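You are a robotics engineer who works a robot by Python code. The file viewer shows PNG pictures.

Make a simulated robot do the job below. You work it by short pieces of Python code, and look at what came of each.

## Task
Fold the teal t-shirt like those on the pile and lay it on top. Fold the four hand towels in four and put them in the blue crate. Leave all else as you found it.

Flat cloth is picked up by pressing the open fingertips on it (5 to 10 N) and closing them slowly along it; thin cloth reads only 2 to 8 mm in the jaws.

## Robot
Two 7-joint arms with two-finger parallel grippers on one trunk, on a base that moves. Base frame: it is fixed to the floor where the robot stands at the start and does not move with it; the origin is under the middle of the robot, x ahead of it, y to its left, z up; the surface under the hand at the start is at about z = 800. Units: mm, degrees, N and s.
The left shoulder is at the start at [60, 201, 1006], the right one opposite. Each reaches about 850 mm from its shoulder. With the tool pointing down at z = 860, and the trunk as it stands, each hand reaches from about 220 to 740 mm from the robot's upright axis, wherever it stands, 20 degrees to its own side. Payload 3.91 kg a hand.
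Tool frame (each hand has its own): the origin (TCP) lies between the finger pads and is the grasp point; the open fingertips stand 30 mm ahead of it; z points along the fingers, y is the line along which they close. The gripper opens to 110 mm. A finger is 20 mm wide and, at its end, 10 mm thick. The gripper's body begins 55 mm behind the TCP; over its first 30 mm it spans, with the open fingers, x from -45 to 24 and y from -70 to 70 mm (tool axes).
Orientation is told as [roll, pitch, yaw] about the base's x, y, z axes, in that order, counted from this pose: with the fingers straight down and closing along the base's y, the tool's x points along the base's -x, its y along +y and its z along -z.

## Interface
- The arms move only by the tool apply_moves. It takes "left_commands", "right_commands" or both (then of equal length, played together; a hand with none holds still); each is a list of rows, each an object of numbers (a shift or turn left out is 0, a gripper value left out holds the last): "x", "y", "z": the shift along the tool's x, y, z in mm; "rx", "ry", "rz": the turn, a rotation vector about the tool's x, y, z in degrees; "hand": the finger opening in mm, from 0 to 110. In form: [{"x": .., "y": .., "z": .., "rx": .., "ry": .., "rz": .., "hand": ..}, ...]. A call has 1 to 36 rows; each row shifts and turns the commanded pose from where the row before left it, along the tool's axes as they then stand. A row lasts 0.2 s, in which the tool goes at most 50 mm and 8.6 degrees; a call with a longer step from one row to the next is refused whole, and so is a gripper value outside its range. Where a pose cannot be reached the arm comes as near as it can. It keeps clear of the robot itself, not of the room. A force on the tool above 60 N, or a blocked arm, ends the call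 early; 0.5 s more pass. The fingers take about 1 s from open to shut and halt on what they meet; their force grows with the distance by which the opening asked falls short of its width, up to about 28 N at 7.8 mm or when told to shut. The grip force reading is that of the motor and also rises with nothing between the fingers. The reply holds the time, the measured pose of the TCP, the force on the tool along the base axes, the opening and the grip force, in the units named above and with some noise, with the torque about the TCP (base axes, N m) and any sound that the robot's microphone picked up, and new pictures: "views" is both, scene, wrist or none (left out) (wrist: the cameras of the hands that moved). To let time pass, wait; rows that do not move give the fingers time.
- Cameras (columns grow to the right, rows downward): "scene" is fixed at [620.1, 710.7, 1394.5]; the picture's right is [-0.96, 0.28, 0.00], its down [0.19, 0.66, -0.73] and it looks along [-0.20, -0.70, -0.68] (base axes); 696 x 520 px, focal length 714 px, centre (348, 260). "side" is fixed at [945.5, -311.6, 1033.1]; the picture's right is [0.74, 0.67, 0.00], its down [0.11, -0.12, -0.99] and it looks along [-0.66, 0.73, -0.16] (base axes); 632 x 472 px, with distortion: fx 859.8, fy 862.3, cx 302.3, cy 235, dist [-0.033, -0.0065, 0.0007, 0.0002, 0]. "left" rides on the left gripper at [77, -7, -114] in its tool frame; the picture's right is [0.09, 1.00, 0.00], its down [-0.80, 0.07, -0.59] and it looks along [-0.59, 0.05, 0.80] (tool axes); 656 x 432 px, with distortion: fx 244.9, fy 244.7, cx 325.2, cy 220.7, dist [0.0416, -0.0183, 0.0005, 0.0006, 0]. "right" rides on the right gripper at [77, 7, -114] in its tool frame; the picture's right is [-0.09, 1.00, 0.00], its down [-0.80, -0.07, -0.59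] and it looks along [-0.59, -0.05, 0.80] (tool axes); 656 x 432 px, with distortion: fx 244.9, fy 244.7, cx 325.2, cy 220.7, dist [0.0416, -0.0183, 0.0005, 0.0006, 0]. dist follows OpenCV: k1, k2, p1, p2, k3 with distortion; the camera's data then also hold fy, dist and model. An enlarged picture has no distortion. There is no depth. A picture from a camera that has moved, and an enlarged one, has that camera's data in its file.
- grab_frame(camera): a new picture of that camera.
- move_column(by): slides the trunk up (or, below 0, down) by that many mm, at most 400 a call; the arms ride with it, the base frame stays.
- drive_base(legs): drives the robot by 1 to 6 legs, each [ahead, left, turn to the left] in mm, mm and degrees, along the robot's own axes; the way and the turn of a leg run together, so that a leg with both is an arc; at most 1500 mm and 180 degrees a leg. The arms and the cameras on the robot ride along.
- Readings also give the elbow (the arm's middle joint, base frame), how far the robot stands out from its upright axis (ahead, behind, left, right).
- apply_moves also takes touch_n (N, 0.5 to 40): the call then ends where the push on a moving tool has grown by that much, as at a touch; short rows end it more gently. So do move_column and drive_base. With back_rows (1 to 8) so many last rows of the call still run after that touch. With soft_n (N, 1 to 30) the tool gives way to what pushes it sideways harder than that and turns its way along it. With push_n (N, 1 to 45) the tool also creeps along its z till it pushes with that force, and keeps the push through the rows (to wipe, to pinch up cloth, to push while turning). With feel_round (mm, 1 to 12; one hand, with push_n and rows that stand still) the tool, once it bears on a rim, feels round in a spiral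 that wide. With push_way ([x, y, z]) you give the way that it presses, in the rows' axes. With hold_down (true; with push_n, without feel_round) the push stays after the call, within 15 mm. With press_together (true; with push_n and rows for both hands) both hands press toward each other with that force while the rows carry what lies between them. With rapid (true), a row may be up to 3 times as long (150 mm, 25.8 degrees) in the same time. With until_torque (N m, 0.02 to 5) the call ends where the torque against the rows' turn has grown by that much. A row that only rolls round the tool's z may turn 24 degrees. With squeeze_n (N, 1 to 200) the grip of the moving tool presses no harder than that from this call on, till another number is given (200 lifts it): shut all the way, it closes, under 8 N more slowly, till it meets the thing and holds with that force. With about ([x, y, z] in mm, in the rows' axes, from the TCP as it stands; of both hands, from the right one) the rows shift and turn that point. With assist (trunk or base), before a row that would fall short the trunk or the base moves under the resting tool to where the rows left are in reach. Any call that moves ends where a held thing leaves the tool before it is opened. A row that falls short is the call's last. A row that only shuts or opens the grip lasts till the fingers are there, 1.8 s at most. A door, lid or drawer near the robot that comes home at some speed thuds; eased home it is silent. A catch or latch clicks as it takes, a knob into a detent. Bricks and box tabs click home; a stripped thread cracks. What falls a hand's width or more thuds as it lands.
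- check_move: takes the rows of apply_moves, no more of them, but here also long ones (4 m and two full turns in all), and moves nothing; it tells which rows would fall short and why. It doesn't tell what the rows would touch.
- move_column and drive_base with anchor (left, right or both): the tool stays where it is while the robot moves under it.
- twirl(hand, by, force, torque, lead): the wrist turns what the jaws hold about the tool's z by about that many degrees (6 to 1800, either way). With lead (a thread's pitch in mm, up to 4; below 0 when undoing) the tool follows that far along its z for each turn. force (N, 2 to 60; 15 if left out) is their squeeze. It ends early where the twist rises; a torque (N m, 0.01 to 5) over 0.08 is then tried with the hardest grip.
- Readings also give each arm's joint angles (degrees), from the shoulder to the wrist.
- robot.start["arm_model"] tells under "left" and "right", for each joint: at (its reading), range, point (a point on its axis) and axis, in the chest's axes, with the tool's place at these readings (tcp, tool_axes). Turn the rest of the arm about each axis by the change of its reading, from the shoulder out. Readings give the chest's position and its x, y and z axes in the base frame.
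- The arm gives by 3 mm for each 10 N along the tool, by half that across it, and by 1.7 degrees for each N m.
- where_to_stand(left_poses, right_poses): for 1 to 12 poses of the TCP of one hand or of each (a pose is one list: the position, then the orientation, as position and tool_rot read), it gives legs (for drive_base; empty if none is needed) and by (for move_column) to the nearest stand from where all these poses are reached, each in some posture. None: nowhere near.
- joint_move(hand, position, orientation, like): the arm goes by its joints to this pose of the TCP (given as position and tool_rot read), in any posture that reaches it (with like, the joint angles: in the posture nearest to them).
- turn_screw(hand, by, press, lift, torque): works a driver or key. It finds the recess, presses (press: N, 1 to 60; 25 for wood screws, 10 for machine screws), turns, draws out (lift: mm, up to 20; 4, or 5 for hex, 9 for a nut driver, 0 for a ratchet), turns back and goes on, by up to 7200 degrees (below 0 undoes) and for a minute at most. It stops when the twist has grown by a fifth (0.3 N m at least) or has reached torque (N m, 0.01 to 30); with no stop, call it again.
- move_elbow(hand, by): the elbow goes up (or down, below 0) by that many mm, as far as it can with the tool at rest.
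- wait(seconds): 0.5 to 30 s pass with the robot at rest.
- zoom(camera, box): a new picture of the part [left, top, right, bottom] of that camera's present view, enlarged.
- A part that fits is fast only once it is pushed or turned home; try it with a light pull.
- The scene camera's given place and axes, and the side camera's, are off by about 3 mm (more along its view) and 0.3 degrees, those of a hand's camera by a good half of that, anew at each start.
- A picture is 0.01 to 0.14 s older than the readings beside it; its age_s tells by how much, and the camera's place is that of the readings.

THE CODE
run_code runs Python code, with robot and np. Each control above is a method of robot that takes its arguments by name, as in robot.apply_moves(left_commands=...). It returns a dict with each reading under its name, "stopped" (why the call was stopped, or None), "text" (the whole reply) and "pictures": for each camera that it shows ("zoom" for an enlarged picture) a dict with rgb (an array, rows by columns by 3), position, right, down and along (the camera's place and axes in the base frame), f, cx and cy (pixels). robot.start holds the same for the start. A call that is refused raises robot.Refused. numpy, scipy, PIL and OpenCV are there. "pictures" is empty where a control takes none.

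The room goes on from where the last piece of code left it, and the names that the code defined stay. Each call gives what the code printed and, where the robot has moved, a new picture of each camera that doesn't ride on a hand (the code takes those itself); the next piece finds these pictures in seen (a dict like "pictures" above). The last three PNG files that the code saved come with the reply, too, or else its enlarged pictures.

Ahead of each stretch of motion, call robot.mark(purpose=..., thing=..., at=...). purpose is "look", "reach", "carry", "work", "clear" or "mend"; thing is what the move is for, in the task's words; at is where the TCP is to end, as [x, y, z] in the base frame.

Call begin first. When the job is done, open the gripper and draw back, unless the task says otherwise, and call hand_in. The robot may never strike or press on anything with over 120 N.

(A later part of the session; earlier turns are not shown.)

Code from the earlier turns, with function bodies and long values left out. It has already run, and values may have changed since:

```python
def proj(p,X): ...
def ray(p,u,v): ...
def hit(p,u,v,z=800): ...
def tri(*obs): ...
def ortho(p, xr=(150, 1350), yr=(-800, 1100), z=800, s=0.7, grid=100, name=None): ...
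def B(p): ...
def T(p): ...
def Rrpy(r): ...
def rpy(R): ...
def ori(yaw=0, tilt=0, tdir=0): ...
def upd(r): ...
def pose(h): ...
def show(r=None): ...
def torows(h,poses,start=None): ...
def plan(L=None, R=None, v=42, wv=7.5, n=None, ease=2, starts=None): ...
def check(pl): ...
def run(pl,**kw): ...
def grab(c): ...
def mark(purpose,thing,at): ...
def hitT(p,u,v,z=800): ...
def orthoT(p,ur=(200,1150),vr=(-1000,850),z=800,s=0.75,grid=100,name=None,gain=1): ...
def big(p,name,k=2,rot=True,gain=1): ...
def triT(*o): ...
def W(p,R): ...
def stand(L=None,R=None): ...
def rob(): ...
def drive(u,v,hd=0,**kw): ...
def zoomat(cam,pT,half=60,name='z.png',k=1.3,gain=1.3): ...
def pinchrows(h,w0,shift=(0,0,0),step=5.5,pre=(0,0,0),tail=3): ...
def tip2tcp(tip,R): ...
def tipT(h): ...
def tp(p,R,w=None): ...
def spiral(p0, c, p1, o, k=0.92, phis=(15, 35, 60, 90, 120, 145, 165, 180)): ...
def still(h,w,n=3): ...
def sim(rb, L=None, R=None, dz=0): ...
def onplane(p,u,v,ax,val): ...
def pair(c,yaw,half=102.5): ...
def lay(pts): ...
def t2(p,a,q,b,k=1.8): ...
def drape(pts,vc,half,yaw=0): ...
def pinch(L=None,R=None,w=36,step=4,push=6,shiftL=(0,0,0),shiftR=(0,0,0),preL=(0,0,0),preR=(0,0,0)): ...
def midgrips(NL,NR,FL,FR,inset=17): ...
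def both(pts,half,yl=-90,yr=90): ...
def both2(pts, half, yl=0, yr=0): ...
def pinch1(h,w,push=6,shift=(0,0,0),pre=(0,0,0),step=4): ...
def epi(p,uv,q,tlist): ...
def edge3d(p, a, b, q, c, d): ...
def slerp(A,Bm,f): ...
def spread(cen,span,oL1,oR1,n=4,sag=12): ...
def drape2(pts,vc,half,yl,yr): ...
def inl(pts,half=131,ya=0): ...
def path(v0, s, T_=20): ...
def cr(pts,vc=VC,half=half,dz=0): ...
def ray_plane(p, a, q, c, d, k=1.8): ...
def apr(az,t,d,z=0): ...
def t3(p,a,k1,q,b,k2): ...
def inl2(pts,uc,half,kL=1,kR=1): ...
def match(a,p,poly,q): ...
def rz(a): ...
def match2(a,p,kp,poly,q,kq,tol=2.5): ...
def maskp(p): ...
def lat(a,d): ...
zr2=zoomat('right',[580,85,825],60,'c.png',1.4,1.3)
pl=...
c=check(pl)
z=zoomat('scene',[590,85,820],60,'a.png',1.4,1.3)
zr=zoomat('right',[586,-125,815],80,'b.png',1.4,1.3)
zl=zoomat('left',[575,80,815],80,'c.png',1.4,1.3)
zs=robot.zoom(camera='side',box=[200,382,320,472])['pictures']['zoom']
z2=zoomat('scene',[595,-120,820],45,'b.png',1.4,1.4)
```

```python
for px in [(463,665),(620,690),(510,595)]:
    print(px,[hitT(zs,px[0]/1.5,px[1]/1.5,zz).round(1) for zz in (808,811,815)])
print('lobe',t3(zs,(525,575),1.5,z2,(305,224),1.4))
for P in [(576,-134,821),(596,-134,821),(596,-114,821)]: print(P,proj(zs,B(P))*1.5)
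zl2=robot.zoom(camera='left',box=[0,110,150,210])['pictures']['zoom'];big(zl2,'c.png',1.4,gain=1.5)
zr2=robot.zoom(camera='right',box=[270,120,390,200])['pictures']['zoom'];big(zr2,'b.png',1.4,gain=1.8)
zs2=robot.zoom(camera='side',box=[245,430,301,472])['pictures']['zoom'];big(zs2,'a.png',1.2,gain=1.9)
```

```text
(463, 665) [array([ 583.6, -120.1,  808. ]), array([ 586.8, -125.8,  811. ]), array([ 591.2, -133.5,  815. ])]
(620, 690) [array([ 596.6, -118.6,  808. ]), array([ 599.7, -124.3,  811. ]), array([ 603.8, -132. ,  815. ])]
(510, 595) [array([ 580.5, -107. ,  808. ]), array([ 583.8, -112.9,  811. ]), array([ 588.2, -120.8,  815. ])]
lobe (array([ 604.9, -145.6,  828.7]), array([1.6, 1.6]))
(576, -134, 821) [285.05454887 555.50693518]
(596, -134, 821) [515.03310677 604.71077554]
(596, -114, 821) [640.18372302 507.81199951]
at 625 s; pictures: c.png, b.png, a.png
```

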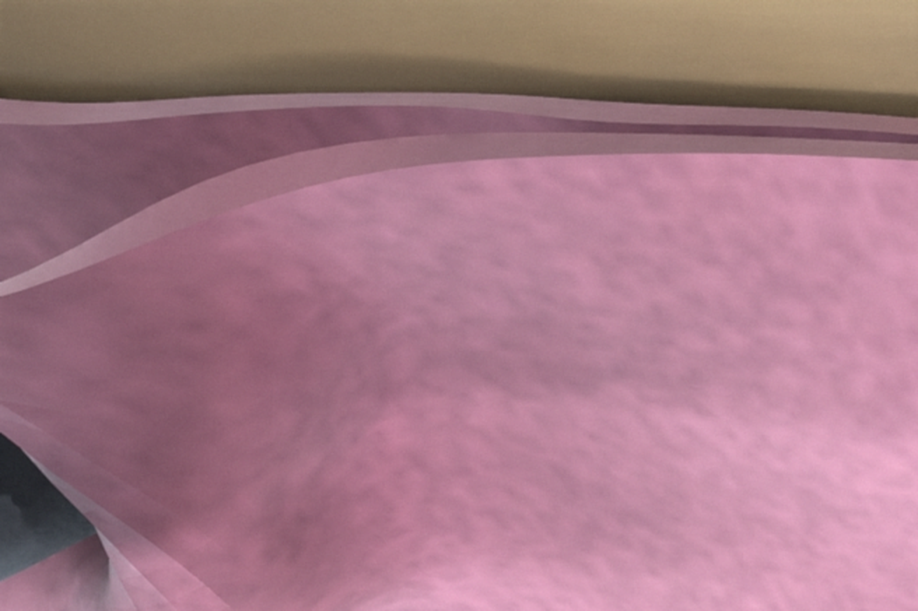

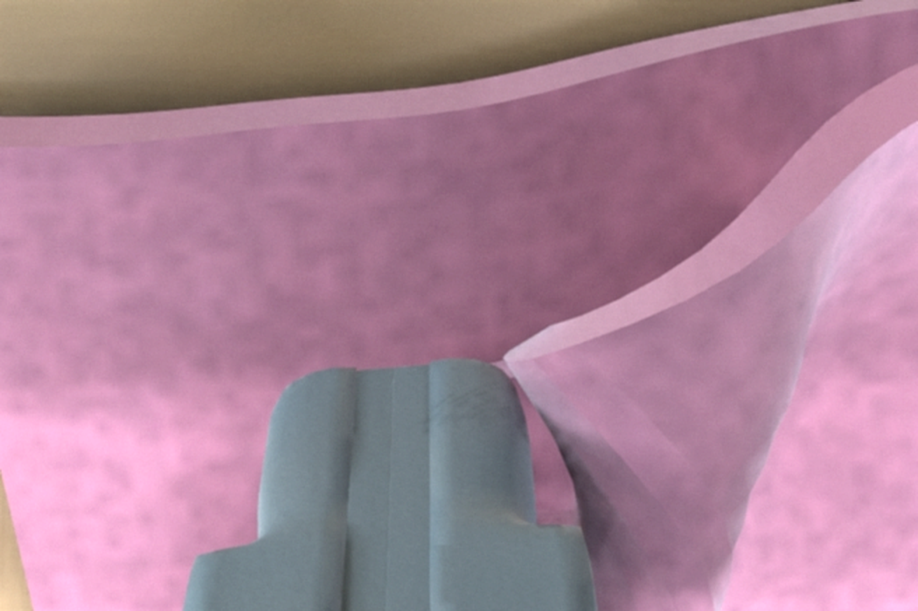

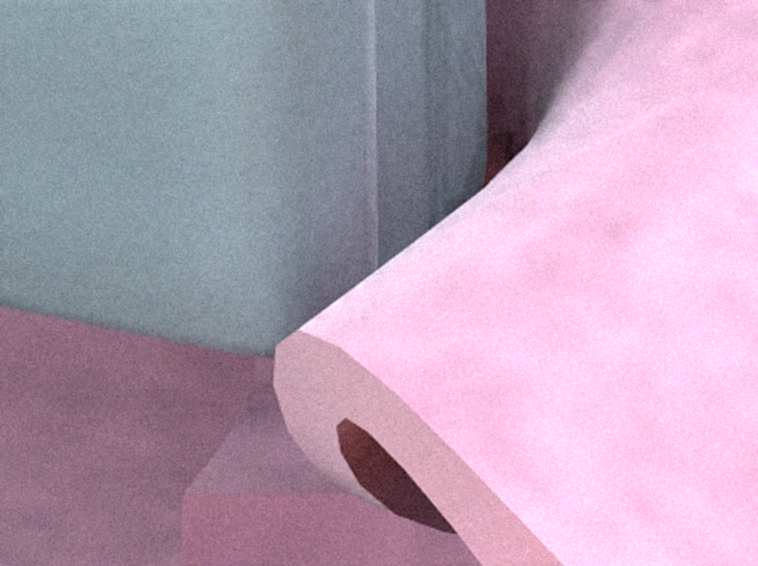

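```python
mark('work','pink towel',[590,119,839])
pl=plan(L=[tp([589,77,811],ori(0))],R=[tp([590,-120,811],ori(0))],v=8,ease=0)
r=run(pl);show(r)
def stroke(dL=None,dR=None,n=8,push=3.5):
    pl={}
    for h,d in(('left',dL),('right',dR)):
        if d is None: continue
        p,Q=pose(h); e=Q.T@B(d)/n
        pl[h]=[dict(x=0.)]*2+[dict(x=float(e[0]),y=float(e[1]),z=0.)]*n
    r=run(pl,push_n=push);show(r);return r
r=stroke((0,42,0),(-23,-37,0))
z=zoomat('scene',[620,-19,810],190,'a.png',1.4,1.3)
zr=zoomat('right',[570,-140,810],90,'b.png',1.4,1.3)
zl=zoomat('left',[575,105,810],90,'c.png',1.4,1.3)
```

```text
left T [589.5  77.  840.9] rpyT [-0.1  0.4  0.3] F [-0.4 -0.3 -0.6] w 0.0 gf 21.6 q [-35.3, 66.1, -36.7, 103.4, 33.7, 26.1, -14.9] elb [ 458.   42. 1328.]
right T [ 589.8 -120.4  840.7] rpyT [ 0.  -0.2 -0.4] F [ 0.3 -0.1  0.2] w 0.0 gf 20.7 q [-40.9, 69.2, -38.2, 101.9, 38.2, 27.7, -13.0] elb [ 444.  -87. 1322.]
t 626.1 robot [144.2 -40.1] 0.2 chest z 1138.1 [500.0, 290.0, 300.0, 300.0]
left T [589.4 118.3 834.8] rpyT [0.1 0.1 0.2] F [ 0.  -1.5  0.4] w 0.0 gf 21.6 q [-29.0, 64.2, -36.1, 104.7, 32.1, 23.4, -19.9] elb [ 471.   75. 1327.]
right T [ 568.2 -156.7  834.3] rpyT [ 0.2 -0.4 -0.4] F [1.1 2.2 1.9] w 0.0 gf 20.3 q [-35.4, 65.6, -35.5, 108.2, 38.0, 21.1, -19.1] elb [ 456. -121. 1331.]
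t 628.5 robot [144.2 -40.1] 0.2 chest z 1138.1 [500.0, 290.0, 300.0, 300.0]
at 629 s; pictures: scene, side, a.png, b.png, c.png
```

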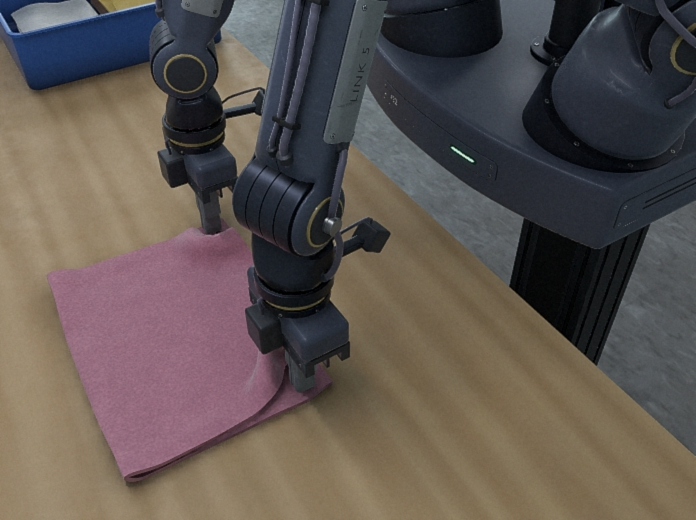

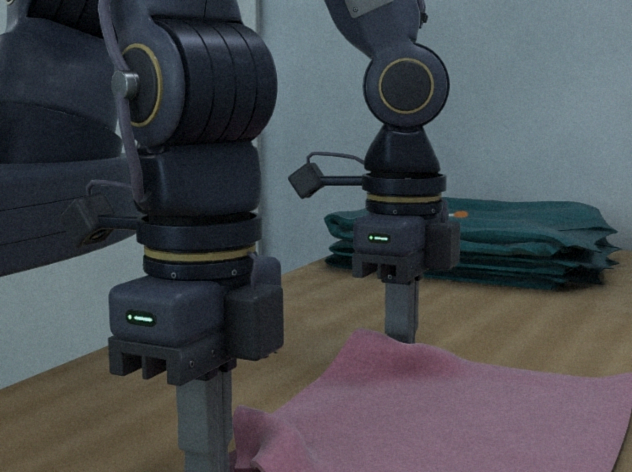

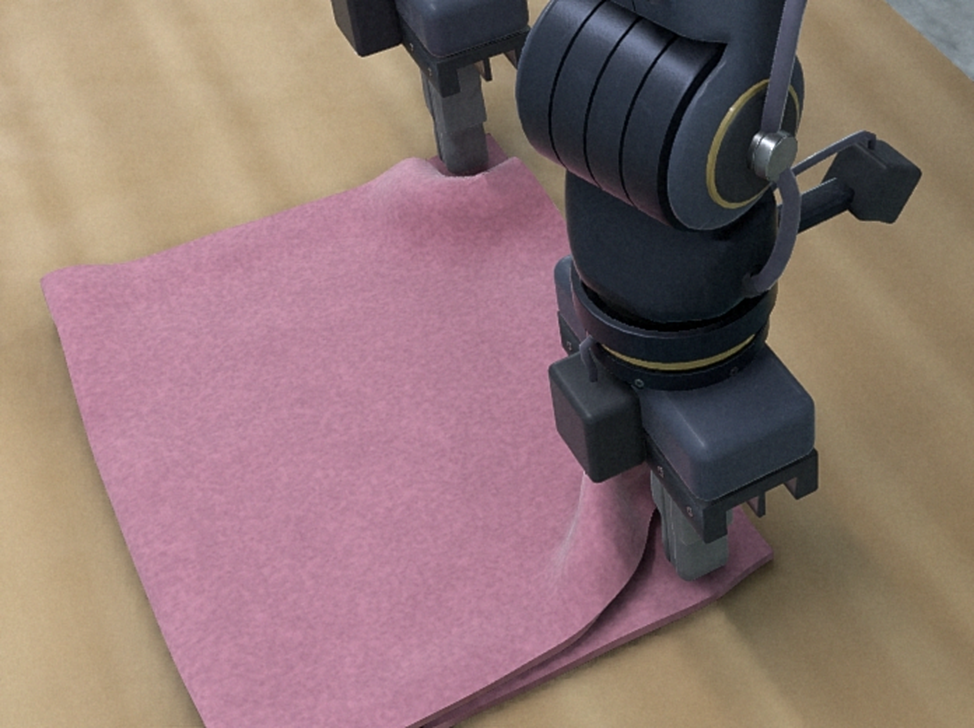

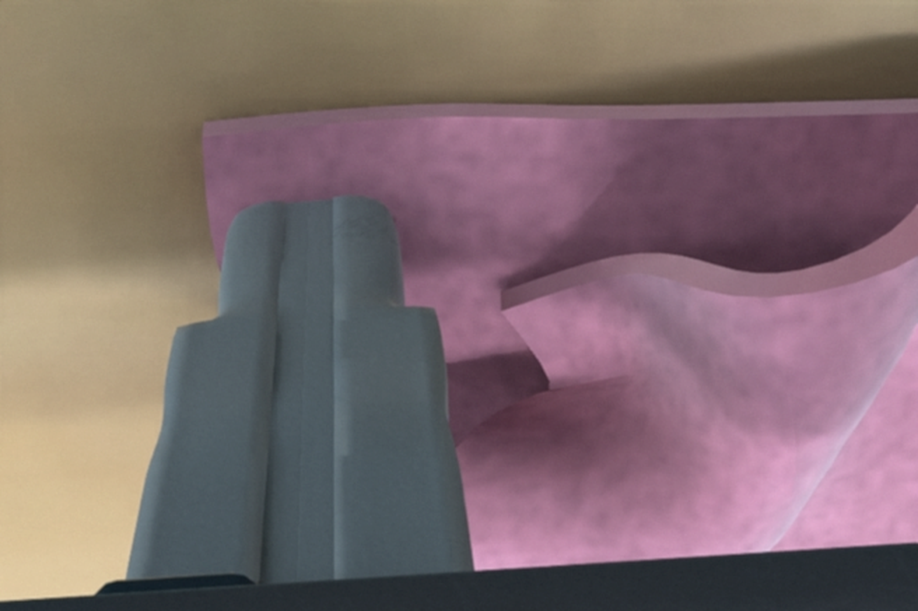

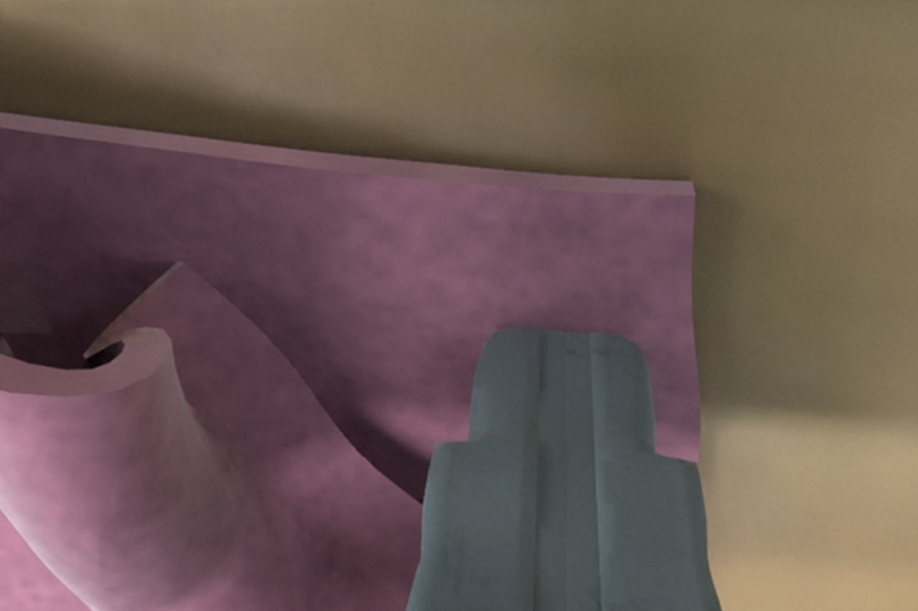

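```python
zs=robot.zoom(camera='side',box=[200,372,333,472])['pictures']['zoom'];big(zs,'a.png',1.5,gain=1.5)
z2=zoomat('scene',[590,-120,820],45,'b.png',1.4,1.4)
zl2=zoomat('left',[580,60,820],110,'c.png',1.4,1.4)
```

```text
at 629 s; pictures: a.png, b.png, c.png
```

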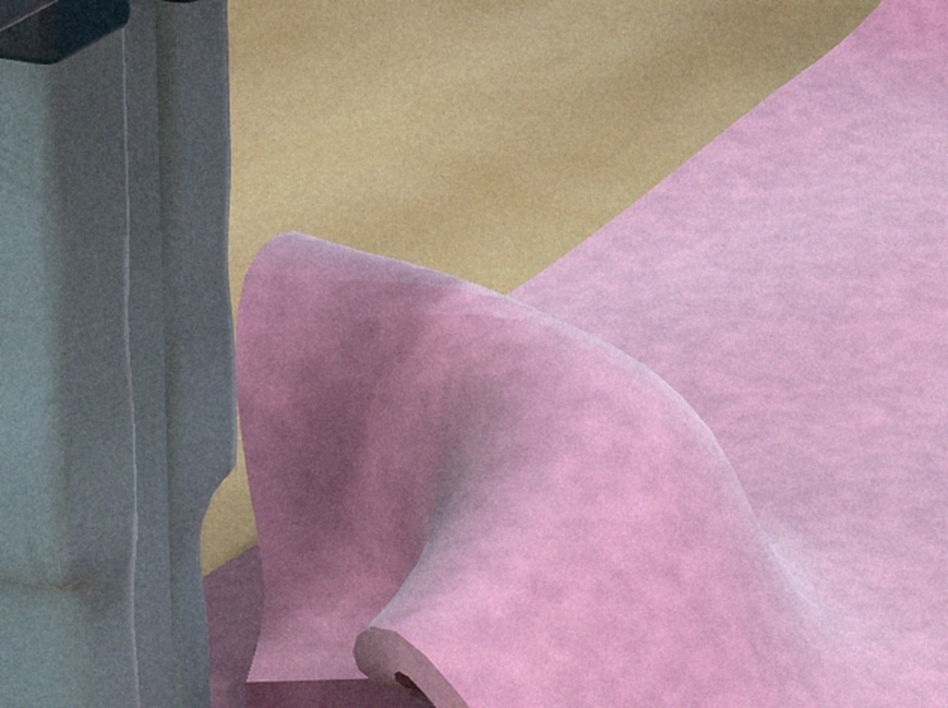

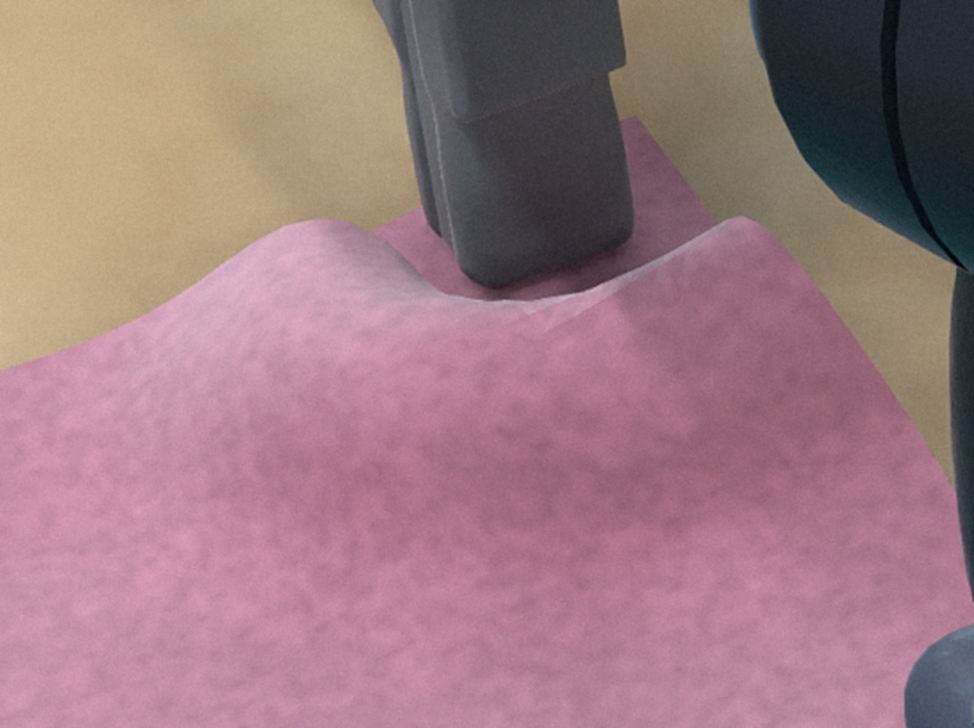

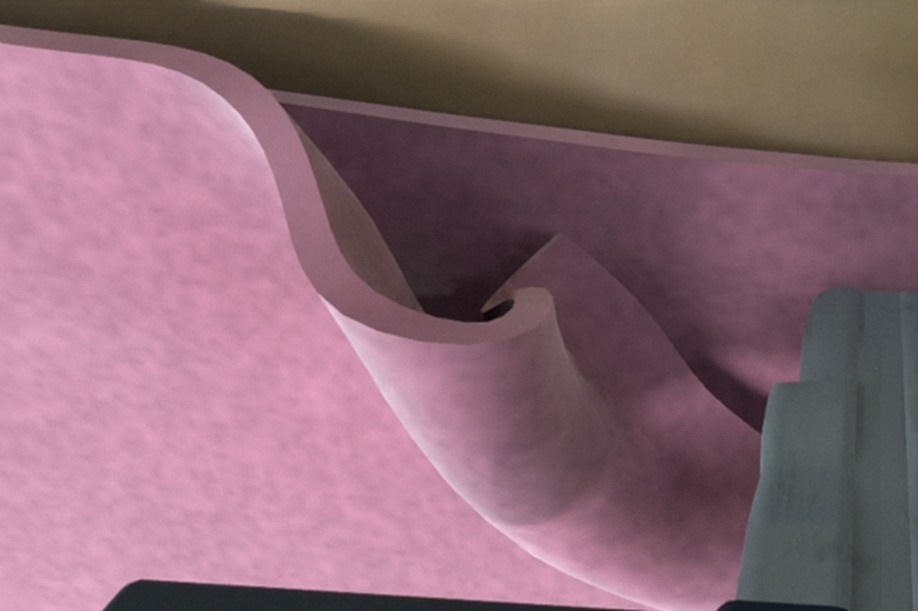

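```python
s=grab('scene')
zz=robot.zoom(camera='scene',box=[20,205,400,489])['pictures']['zoom']
orthoT(zz,(520,820),(-210,170),z=808,s=2.6,grid=20,name='a.png',gain=1.3)
print('R bottom corner',hitT(zr,204/1.4,136/1.4,805).round(1),'R top tip',hitT(zr,503/1.4,308/1.4,810).round(1))
print('L bottom corner',hitT(zl,694/1.4,195/1.4,805).round(1),'L top tip',hitT(zl,180/1.4,263/1.4,807).round(1))
l=grab('left');r_=grab('right')
orthoT(l,(520,700),(-210,170),z=806,s=2.6,grid=20,name='b.png',gain=1.2)
orthoT(r_,(520,700),(-210,170),z=806,s=2.6,grid=20,name='c.png',gain=1.2)
```

```text
R bottom corner [ 546.6 -169.4  805. ] R top tip [ 570.4 -134.9  810. ]
L bottom corner [560.7 131.4 805. ] L top tip [573.7  71.4 807. ]
at 629 s; pictures: a.png, b.png, c.png
```

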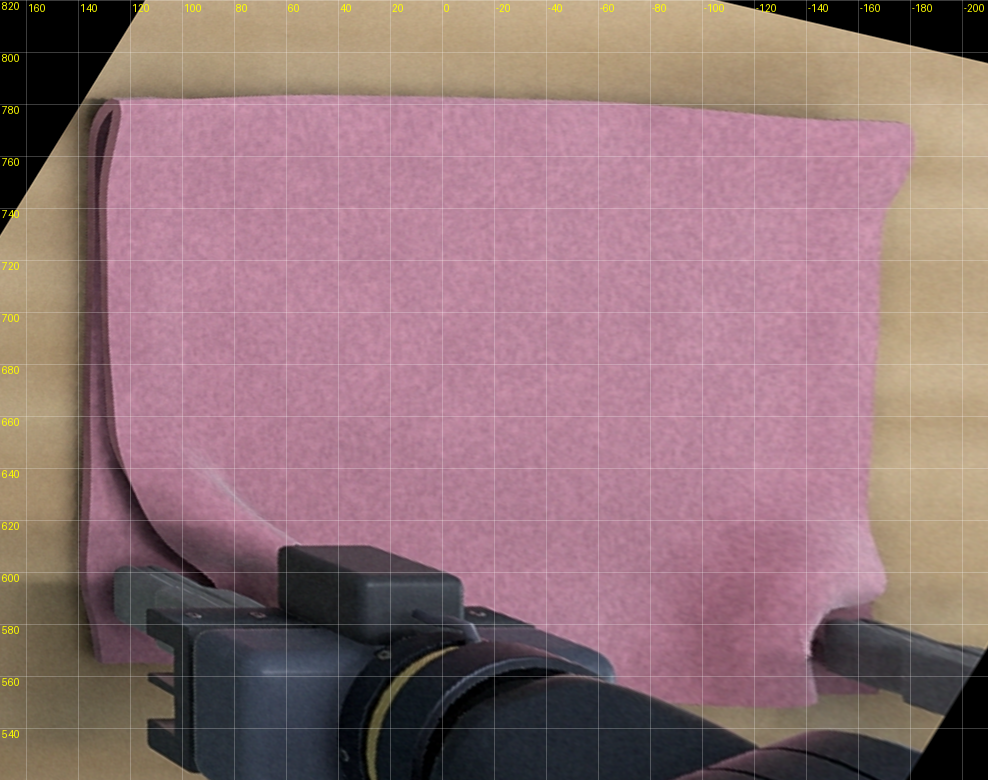

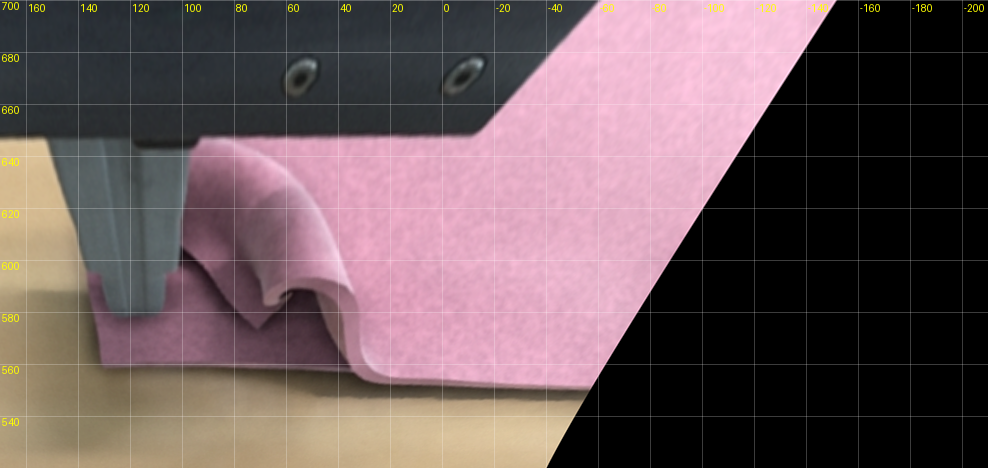

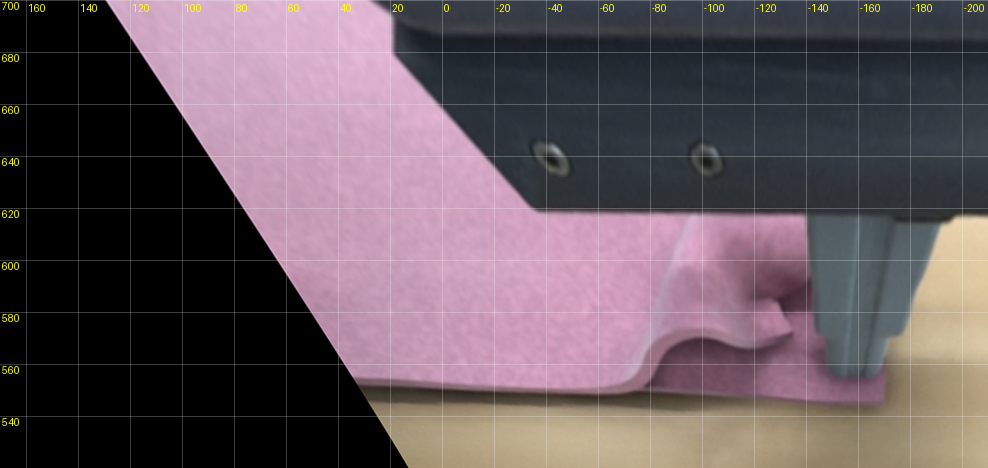

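```python
mark('reach','pink towel',[759,-16,847])
pl=plan(L=[tp([591,122,835],ori(0)),tp([610,122,872],ori(0),46),tp([715,85,878],ori(0),46),tp([759,0,858],ori(0),46),tp([759,-16,822],ori(0),46)],
        R=[tp([566,-160,835],ori(0)),tp([564,-158,868],ori(0),46),tp([566,-115,878],ori(0),46),tp([575,-30,858],ori(0),46),tp([576,-18,822],ori(0),46)],v=36)
c=check(pl)
if 'every row' in c['text']:
    r=run(pl);show(r)
zz=robot.zoom(camera='scene',box=[20,205,400,489])['pictures']['zoom']
orthoT(zz,(520,820),(-210,170),z=808,s=2.6,grid=20,name='a.png',gain=1.3)
l=grab('left');r_=grab('right')
orthoT(l,(620,830),(-210,170),z=810,s=2.6,grid=20,name='b.png',gain=1.2)
orthoT(r_,(520,700),(-210,170),z=808,s=2.6,grid=20,name='c.png',gain=1.2)
```

```text
12 rows: every row is in reach
left T [759.  -15.5 851.8] rpyT [0.  0.  0.2] F [-0.2  0.1 -0.6] w 46.2 gf 0.1 q [-23.3, 80.4, -21.4, 51.8, 2.5, 55.0, 17.0] elb [ 511.   58. 1237.]
right T [574.5 -18.1 850.9] rpyT [-0.1  0.5  0.2] F [0.2 0.  0.2] w 45.5 gf 0.1 q [-53.8, 74.3, -37.9, 95.4, 38.0, 34.8, 2.1] elb [ 397.  -25. 1314.]
t 632.0 robot [144.2 -40.1] 0.2 chest z 1138.0 [660.0, 290.0, 290.0, 300.0]
at 632 s; pictures: scene, side, a.png, b.png, c.png
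```

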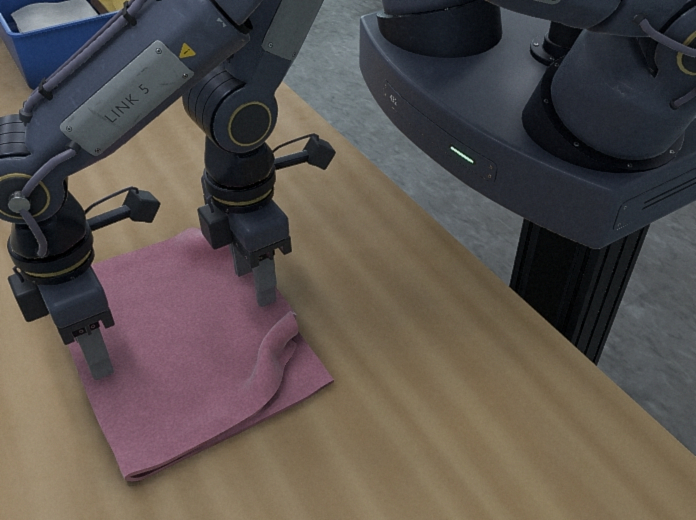

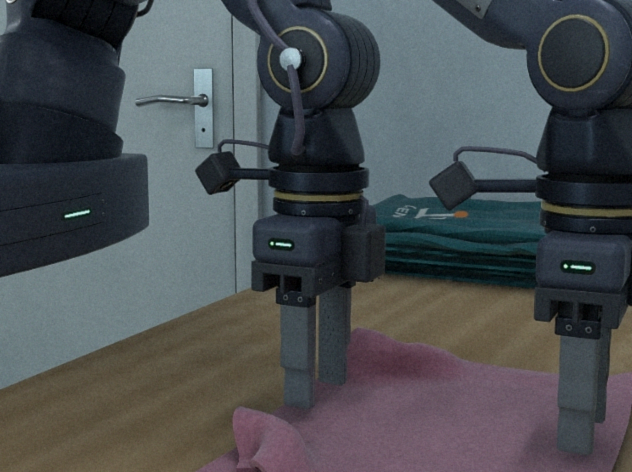

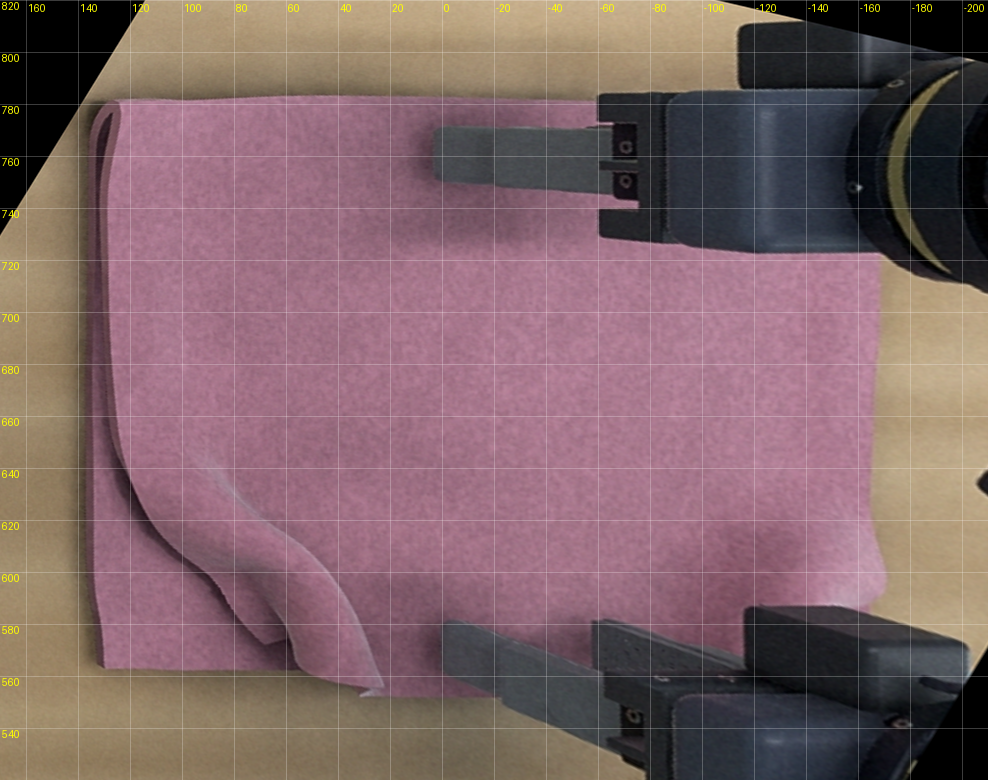

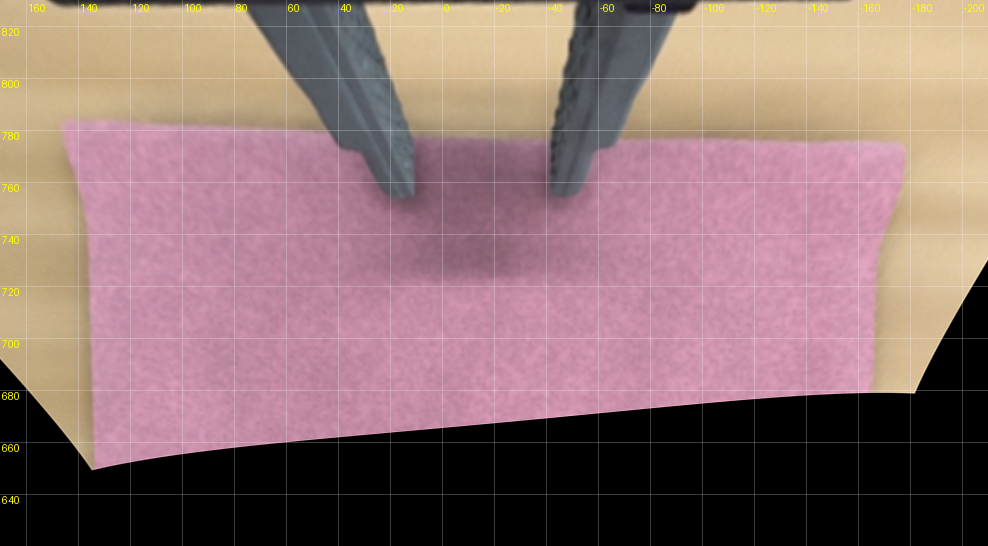

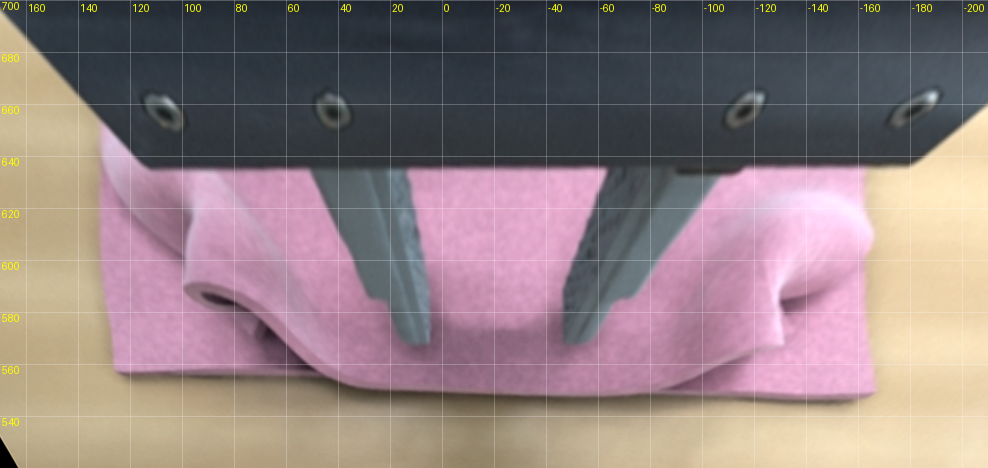

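```python
mark('reach','pink towel',[759,-16,836])
r=pinch(L=True,R=True,w=46,step=4,push=7,preL=(0,0,-8),preR=(1,-1,-8))
zr=zoomat('right',[572,-19,815],120,'b.png',1.4,1.3)
zl=zoomat('left',[759,-16,815],120,'c.png',1.4,1.3)
```

```text
left T [759.3 -16.1 836.1] rpyT [-0.2 -0.3  0.2] F [-1.  -1.4  7.4] w 8.4 gf 13.8 q [-22.5, 82.3, -21.1, 50.7, 2.5, 53.7, 16.9] elb [ 515.   57. 1225.]
right T [576.2 -18.5 837.8] rpyT [-0.3  0.1  0.2] F [0.8 1.  6.5] w 10.8 gf 28.1 q [-52.7, 76.0, -37.0, 94.5, 38.1, 33.3, 2.1] elb [ 404.  -23. 1305.]
t 641.8 robot [144.2 -40.1] 0.2 chest z 1138.0 [660.0, 290.0, 290.0, 300.0]
at 642 s; pictures: scene, side, b.png, c.png
```

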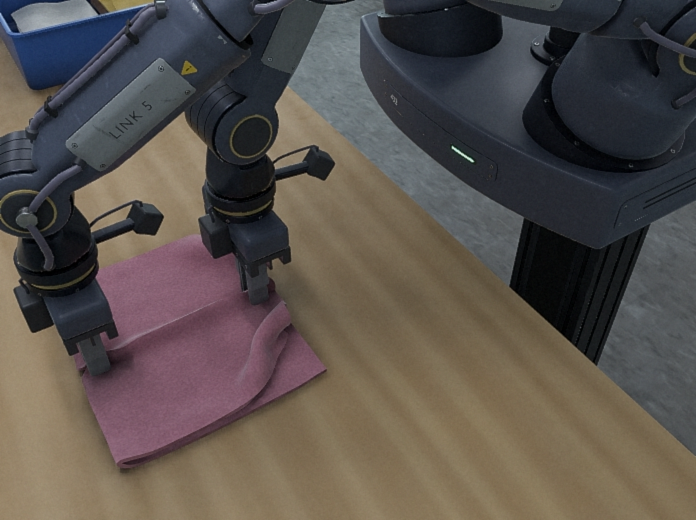

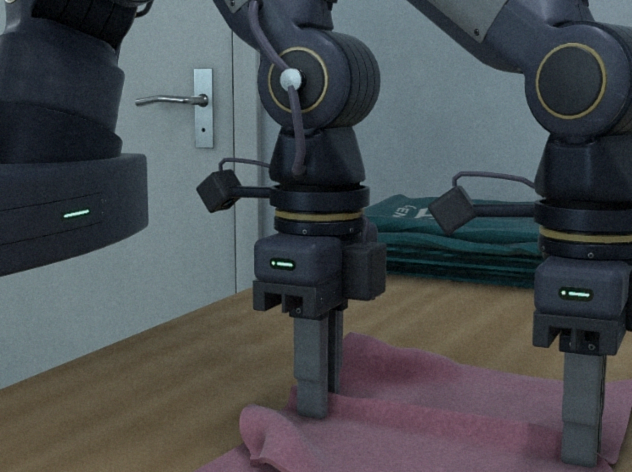

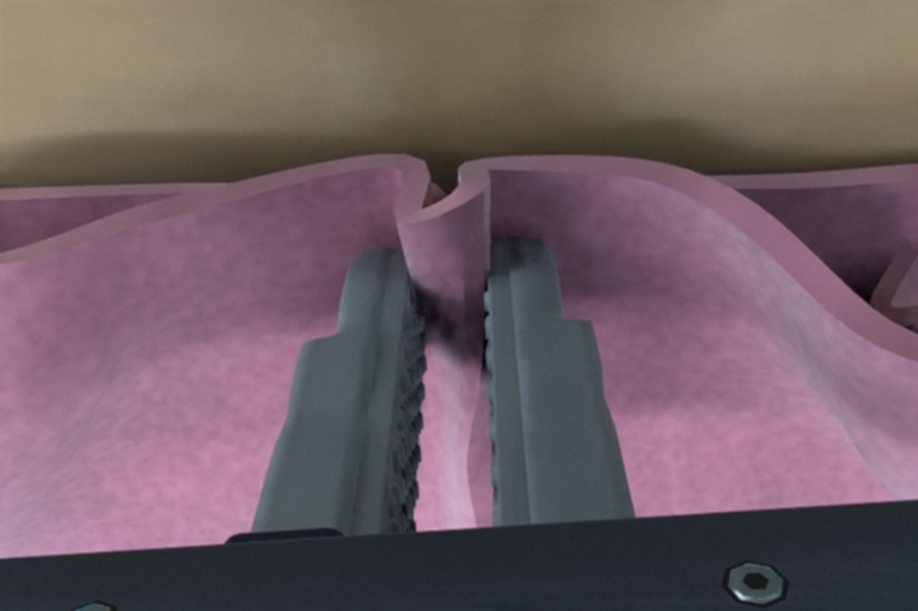

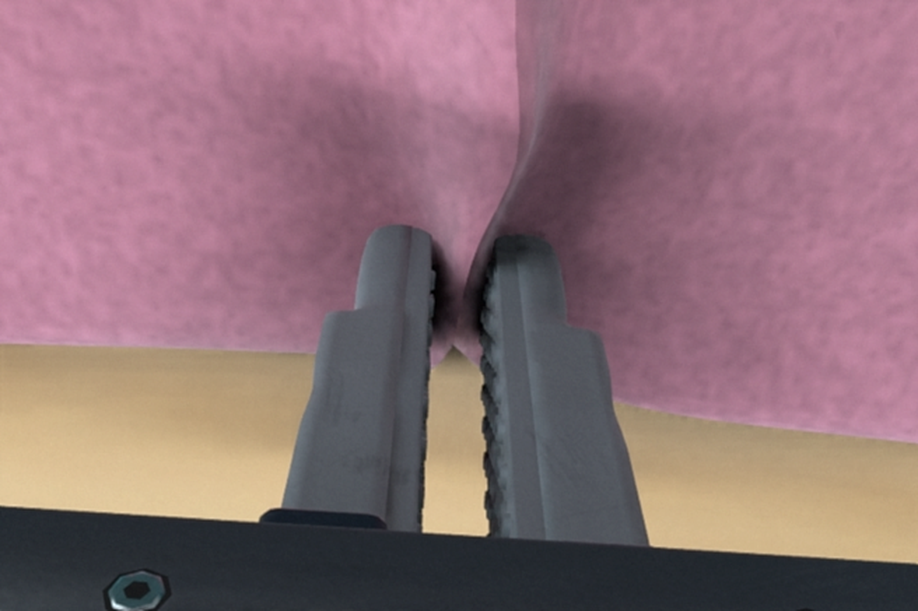

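```python
mark('work','pink towel',[745,-16,1020])
pl=plan(L=[tp([759,-16,830],ori(0)),tp([745,-16,990],ori(0))],R=[tp([575.5,-18.5,830],ori(0)),tp([561.5,-18.5,990],ori(0))],v=17)
c=check(pl)
if 'every row' in c['text']:
    r=run(pl);show(r)
z=zoomat('scene',[650,-17,920],130,'a.png',1.4,1.3)
s=grab('side');big(s,'b.png',1.8,gain=1.3)
zr=zoomat('right',[560,-19,920],170,'c.png',1.4,1.3)
```

```text
13 rows: every row is in reach
left T [ 745.2  -15.3 1016.3] rpyT [ 0.   0.2 -0.3] F [-0.6 -0.2 -1.2] w 8.4 gf 13.4 q [-29.8, 63.0, -22.0, 56.2, 0.5, 69.2, 17.8] elb [ 467.   75. 1334.]
right T [ 562.3  -19.7 1017. ] rpyT [0.1 0.5 0.2] F [ 0.5 -0.  -0.5] w 9.1 gf 24.8 q [-67.2, 55.4, -50.1, 98.0, 27.4, 54.3, 9.9] elb [ 313.  -65. 1407.]
t 644.9 robot [144.2 -40.1] 0.2 chest z 1138.2 [650.0, 290.0, 300.0, 290.0]
at 646 s; pictures: scene, side, a.png, b.png, c.png
```

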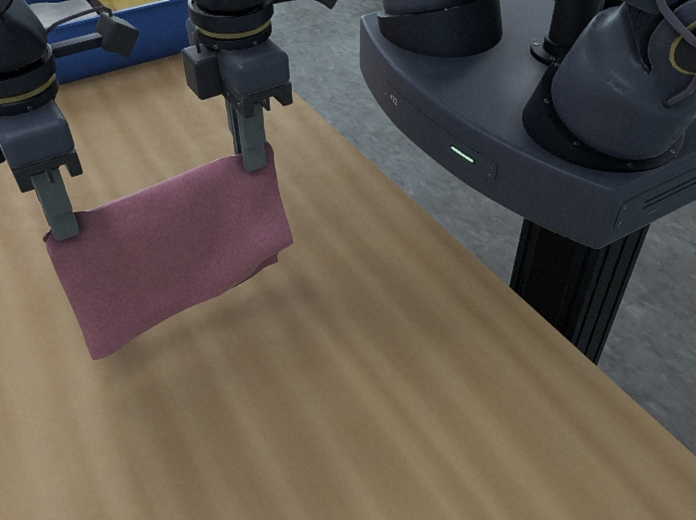

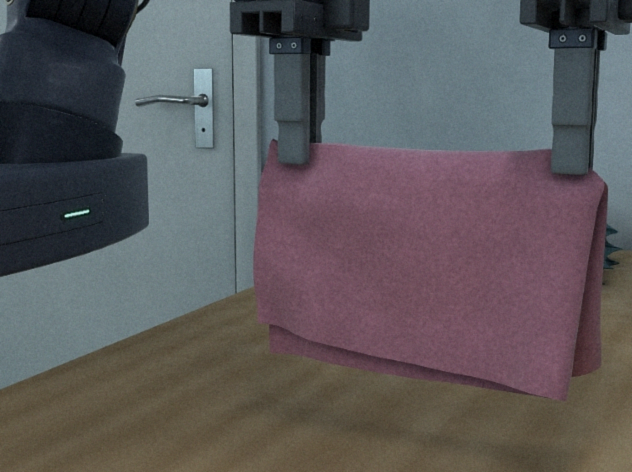

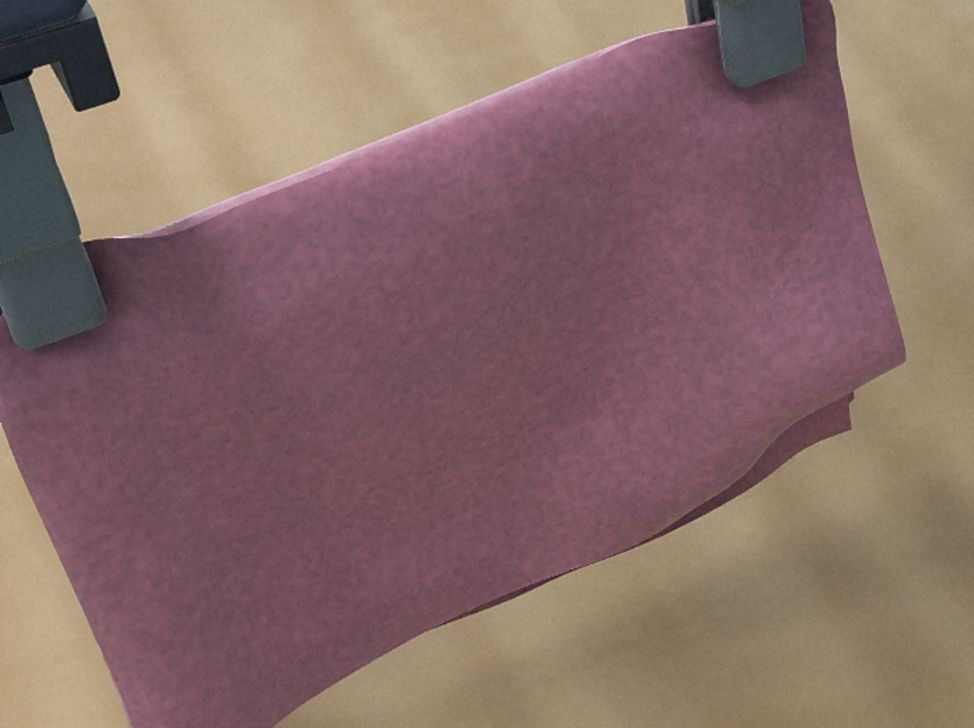

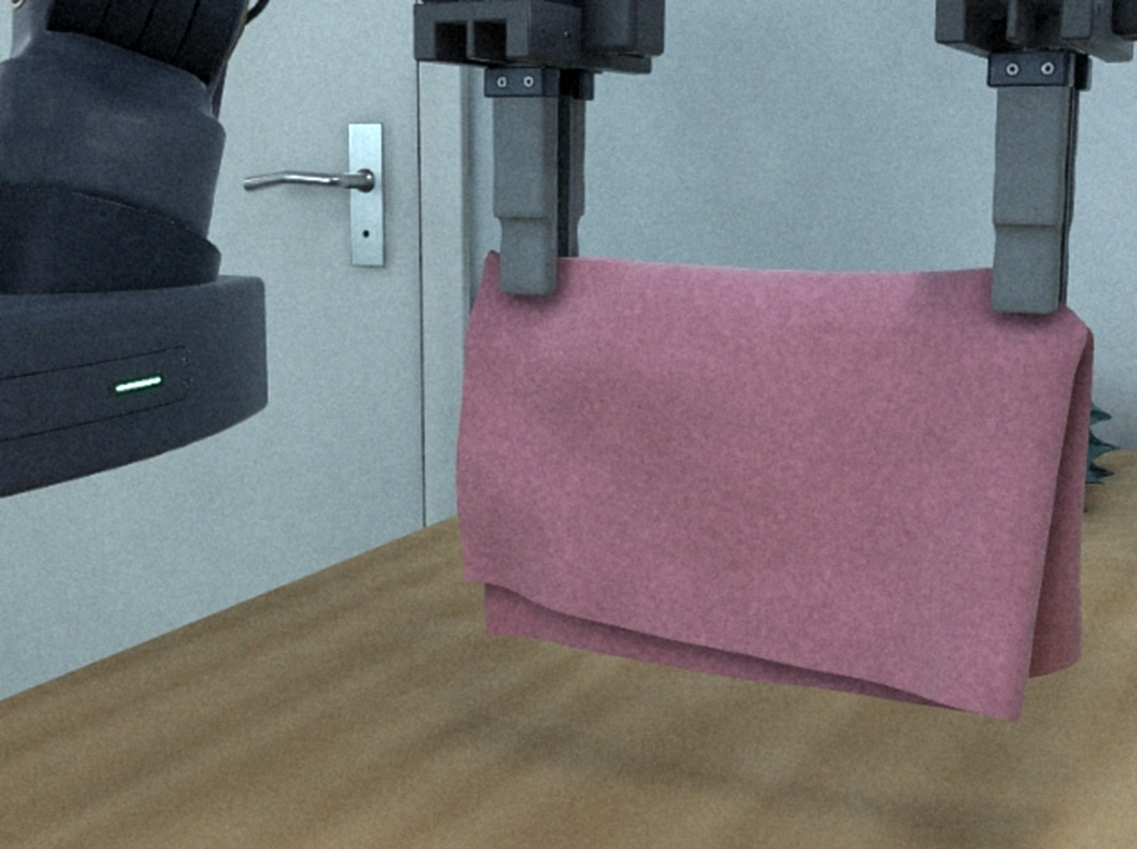

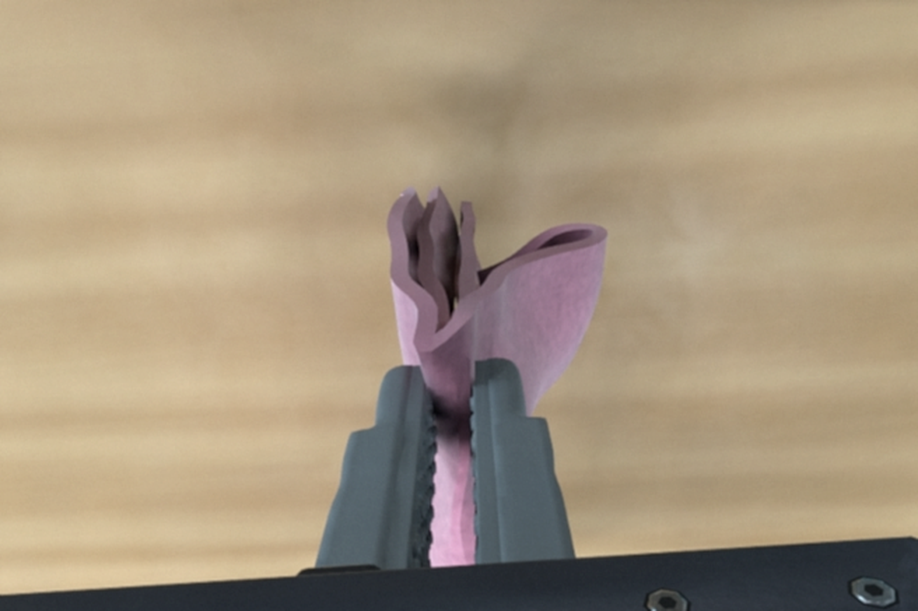

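```python
zr=zoomat('right',[550,0,900],45,'c.png',1.4,1.6)
z=zoomat('scene',[570,0,880],55,'a.png',1.4,1.8)
zs=zoomat('side',[560,-15,880],80,'b.png',1.4,1.6)
```

```text
at 647 s; pictures: c.png, a.png, b.png
```

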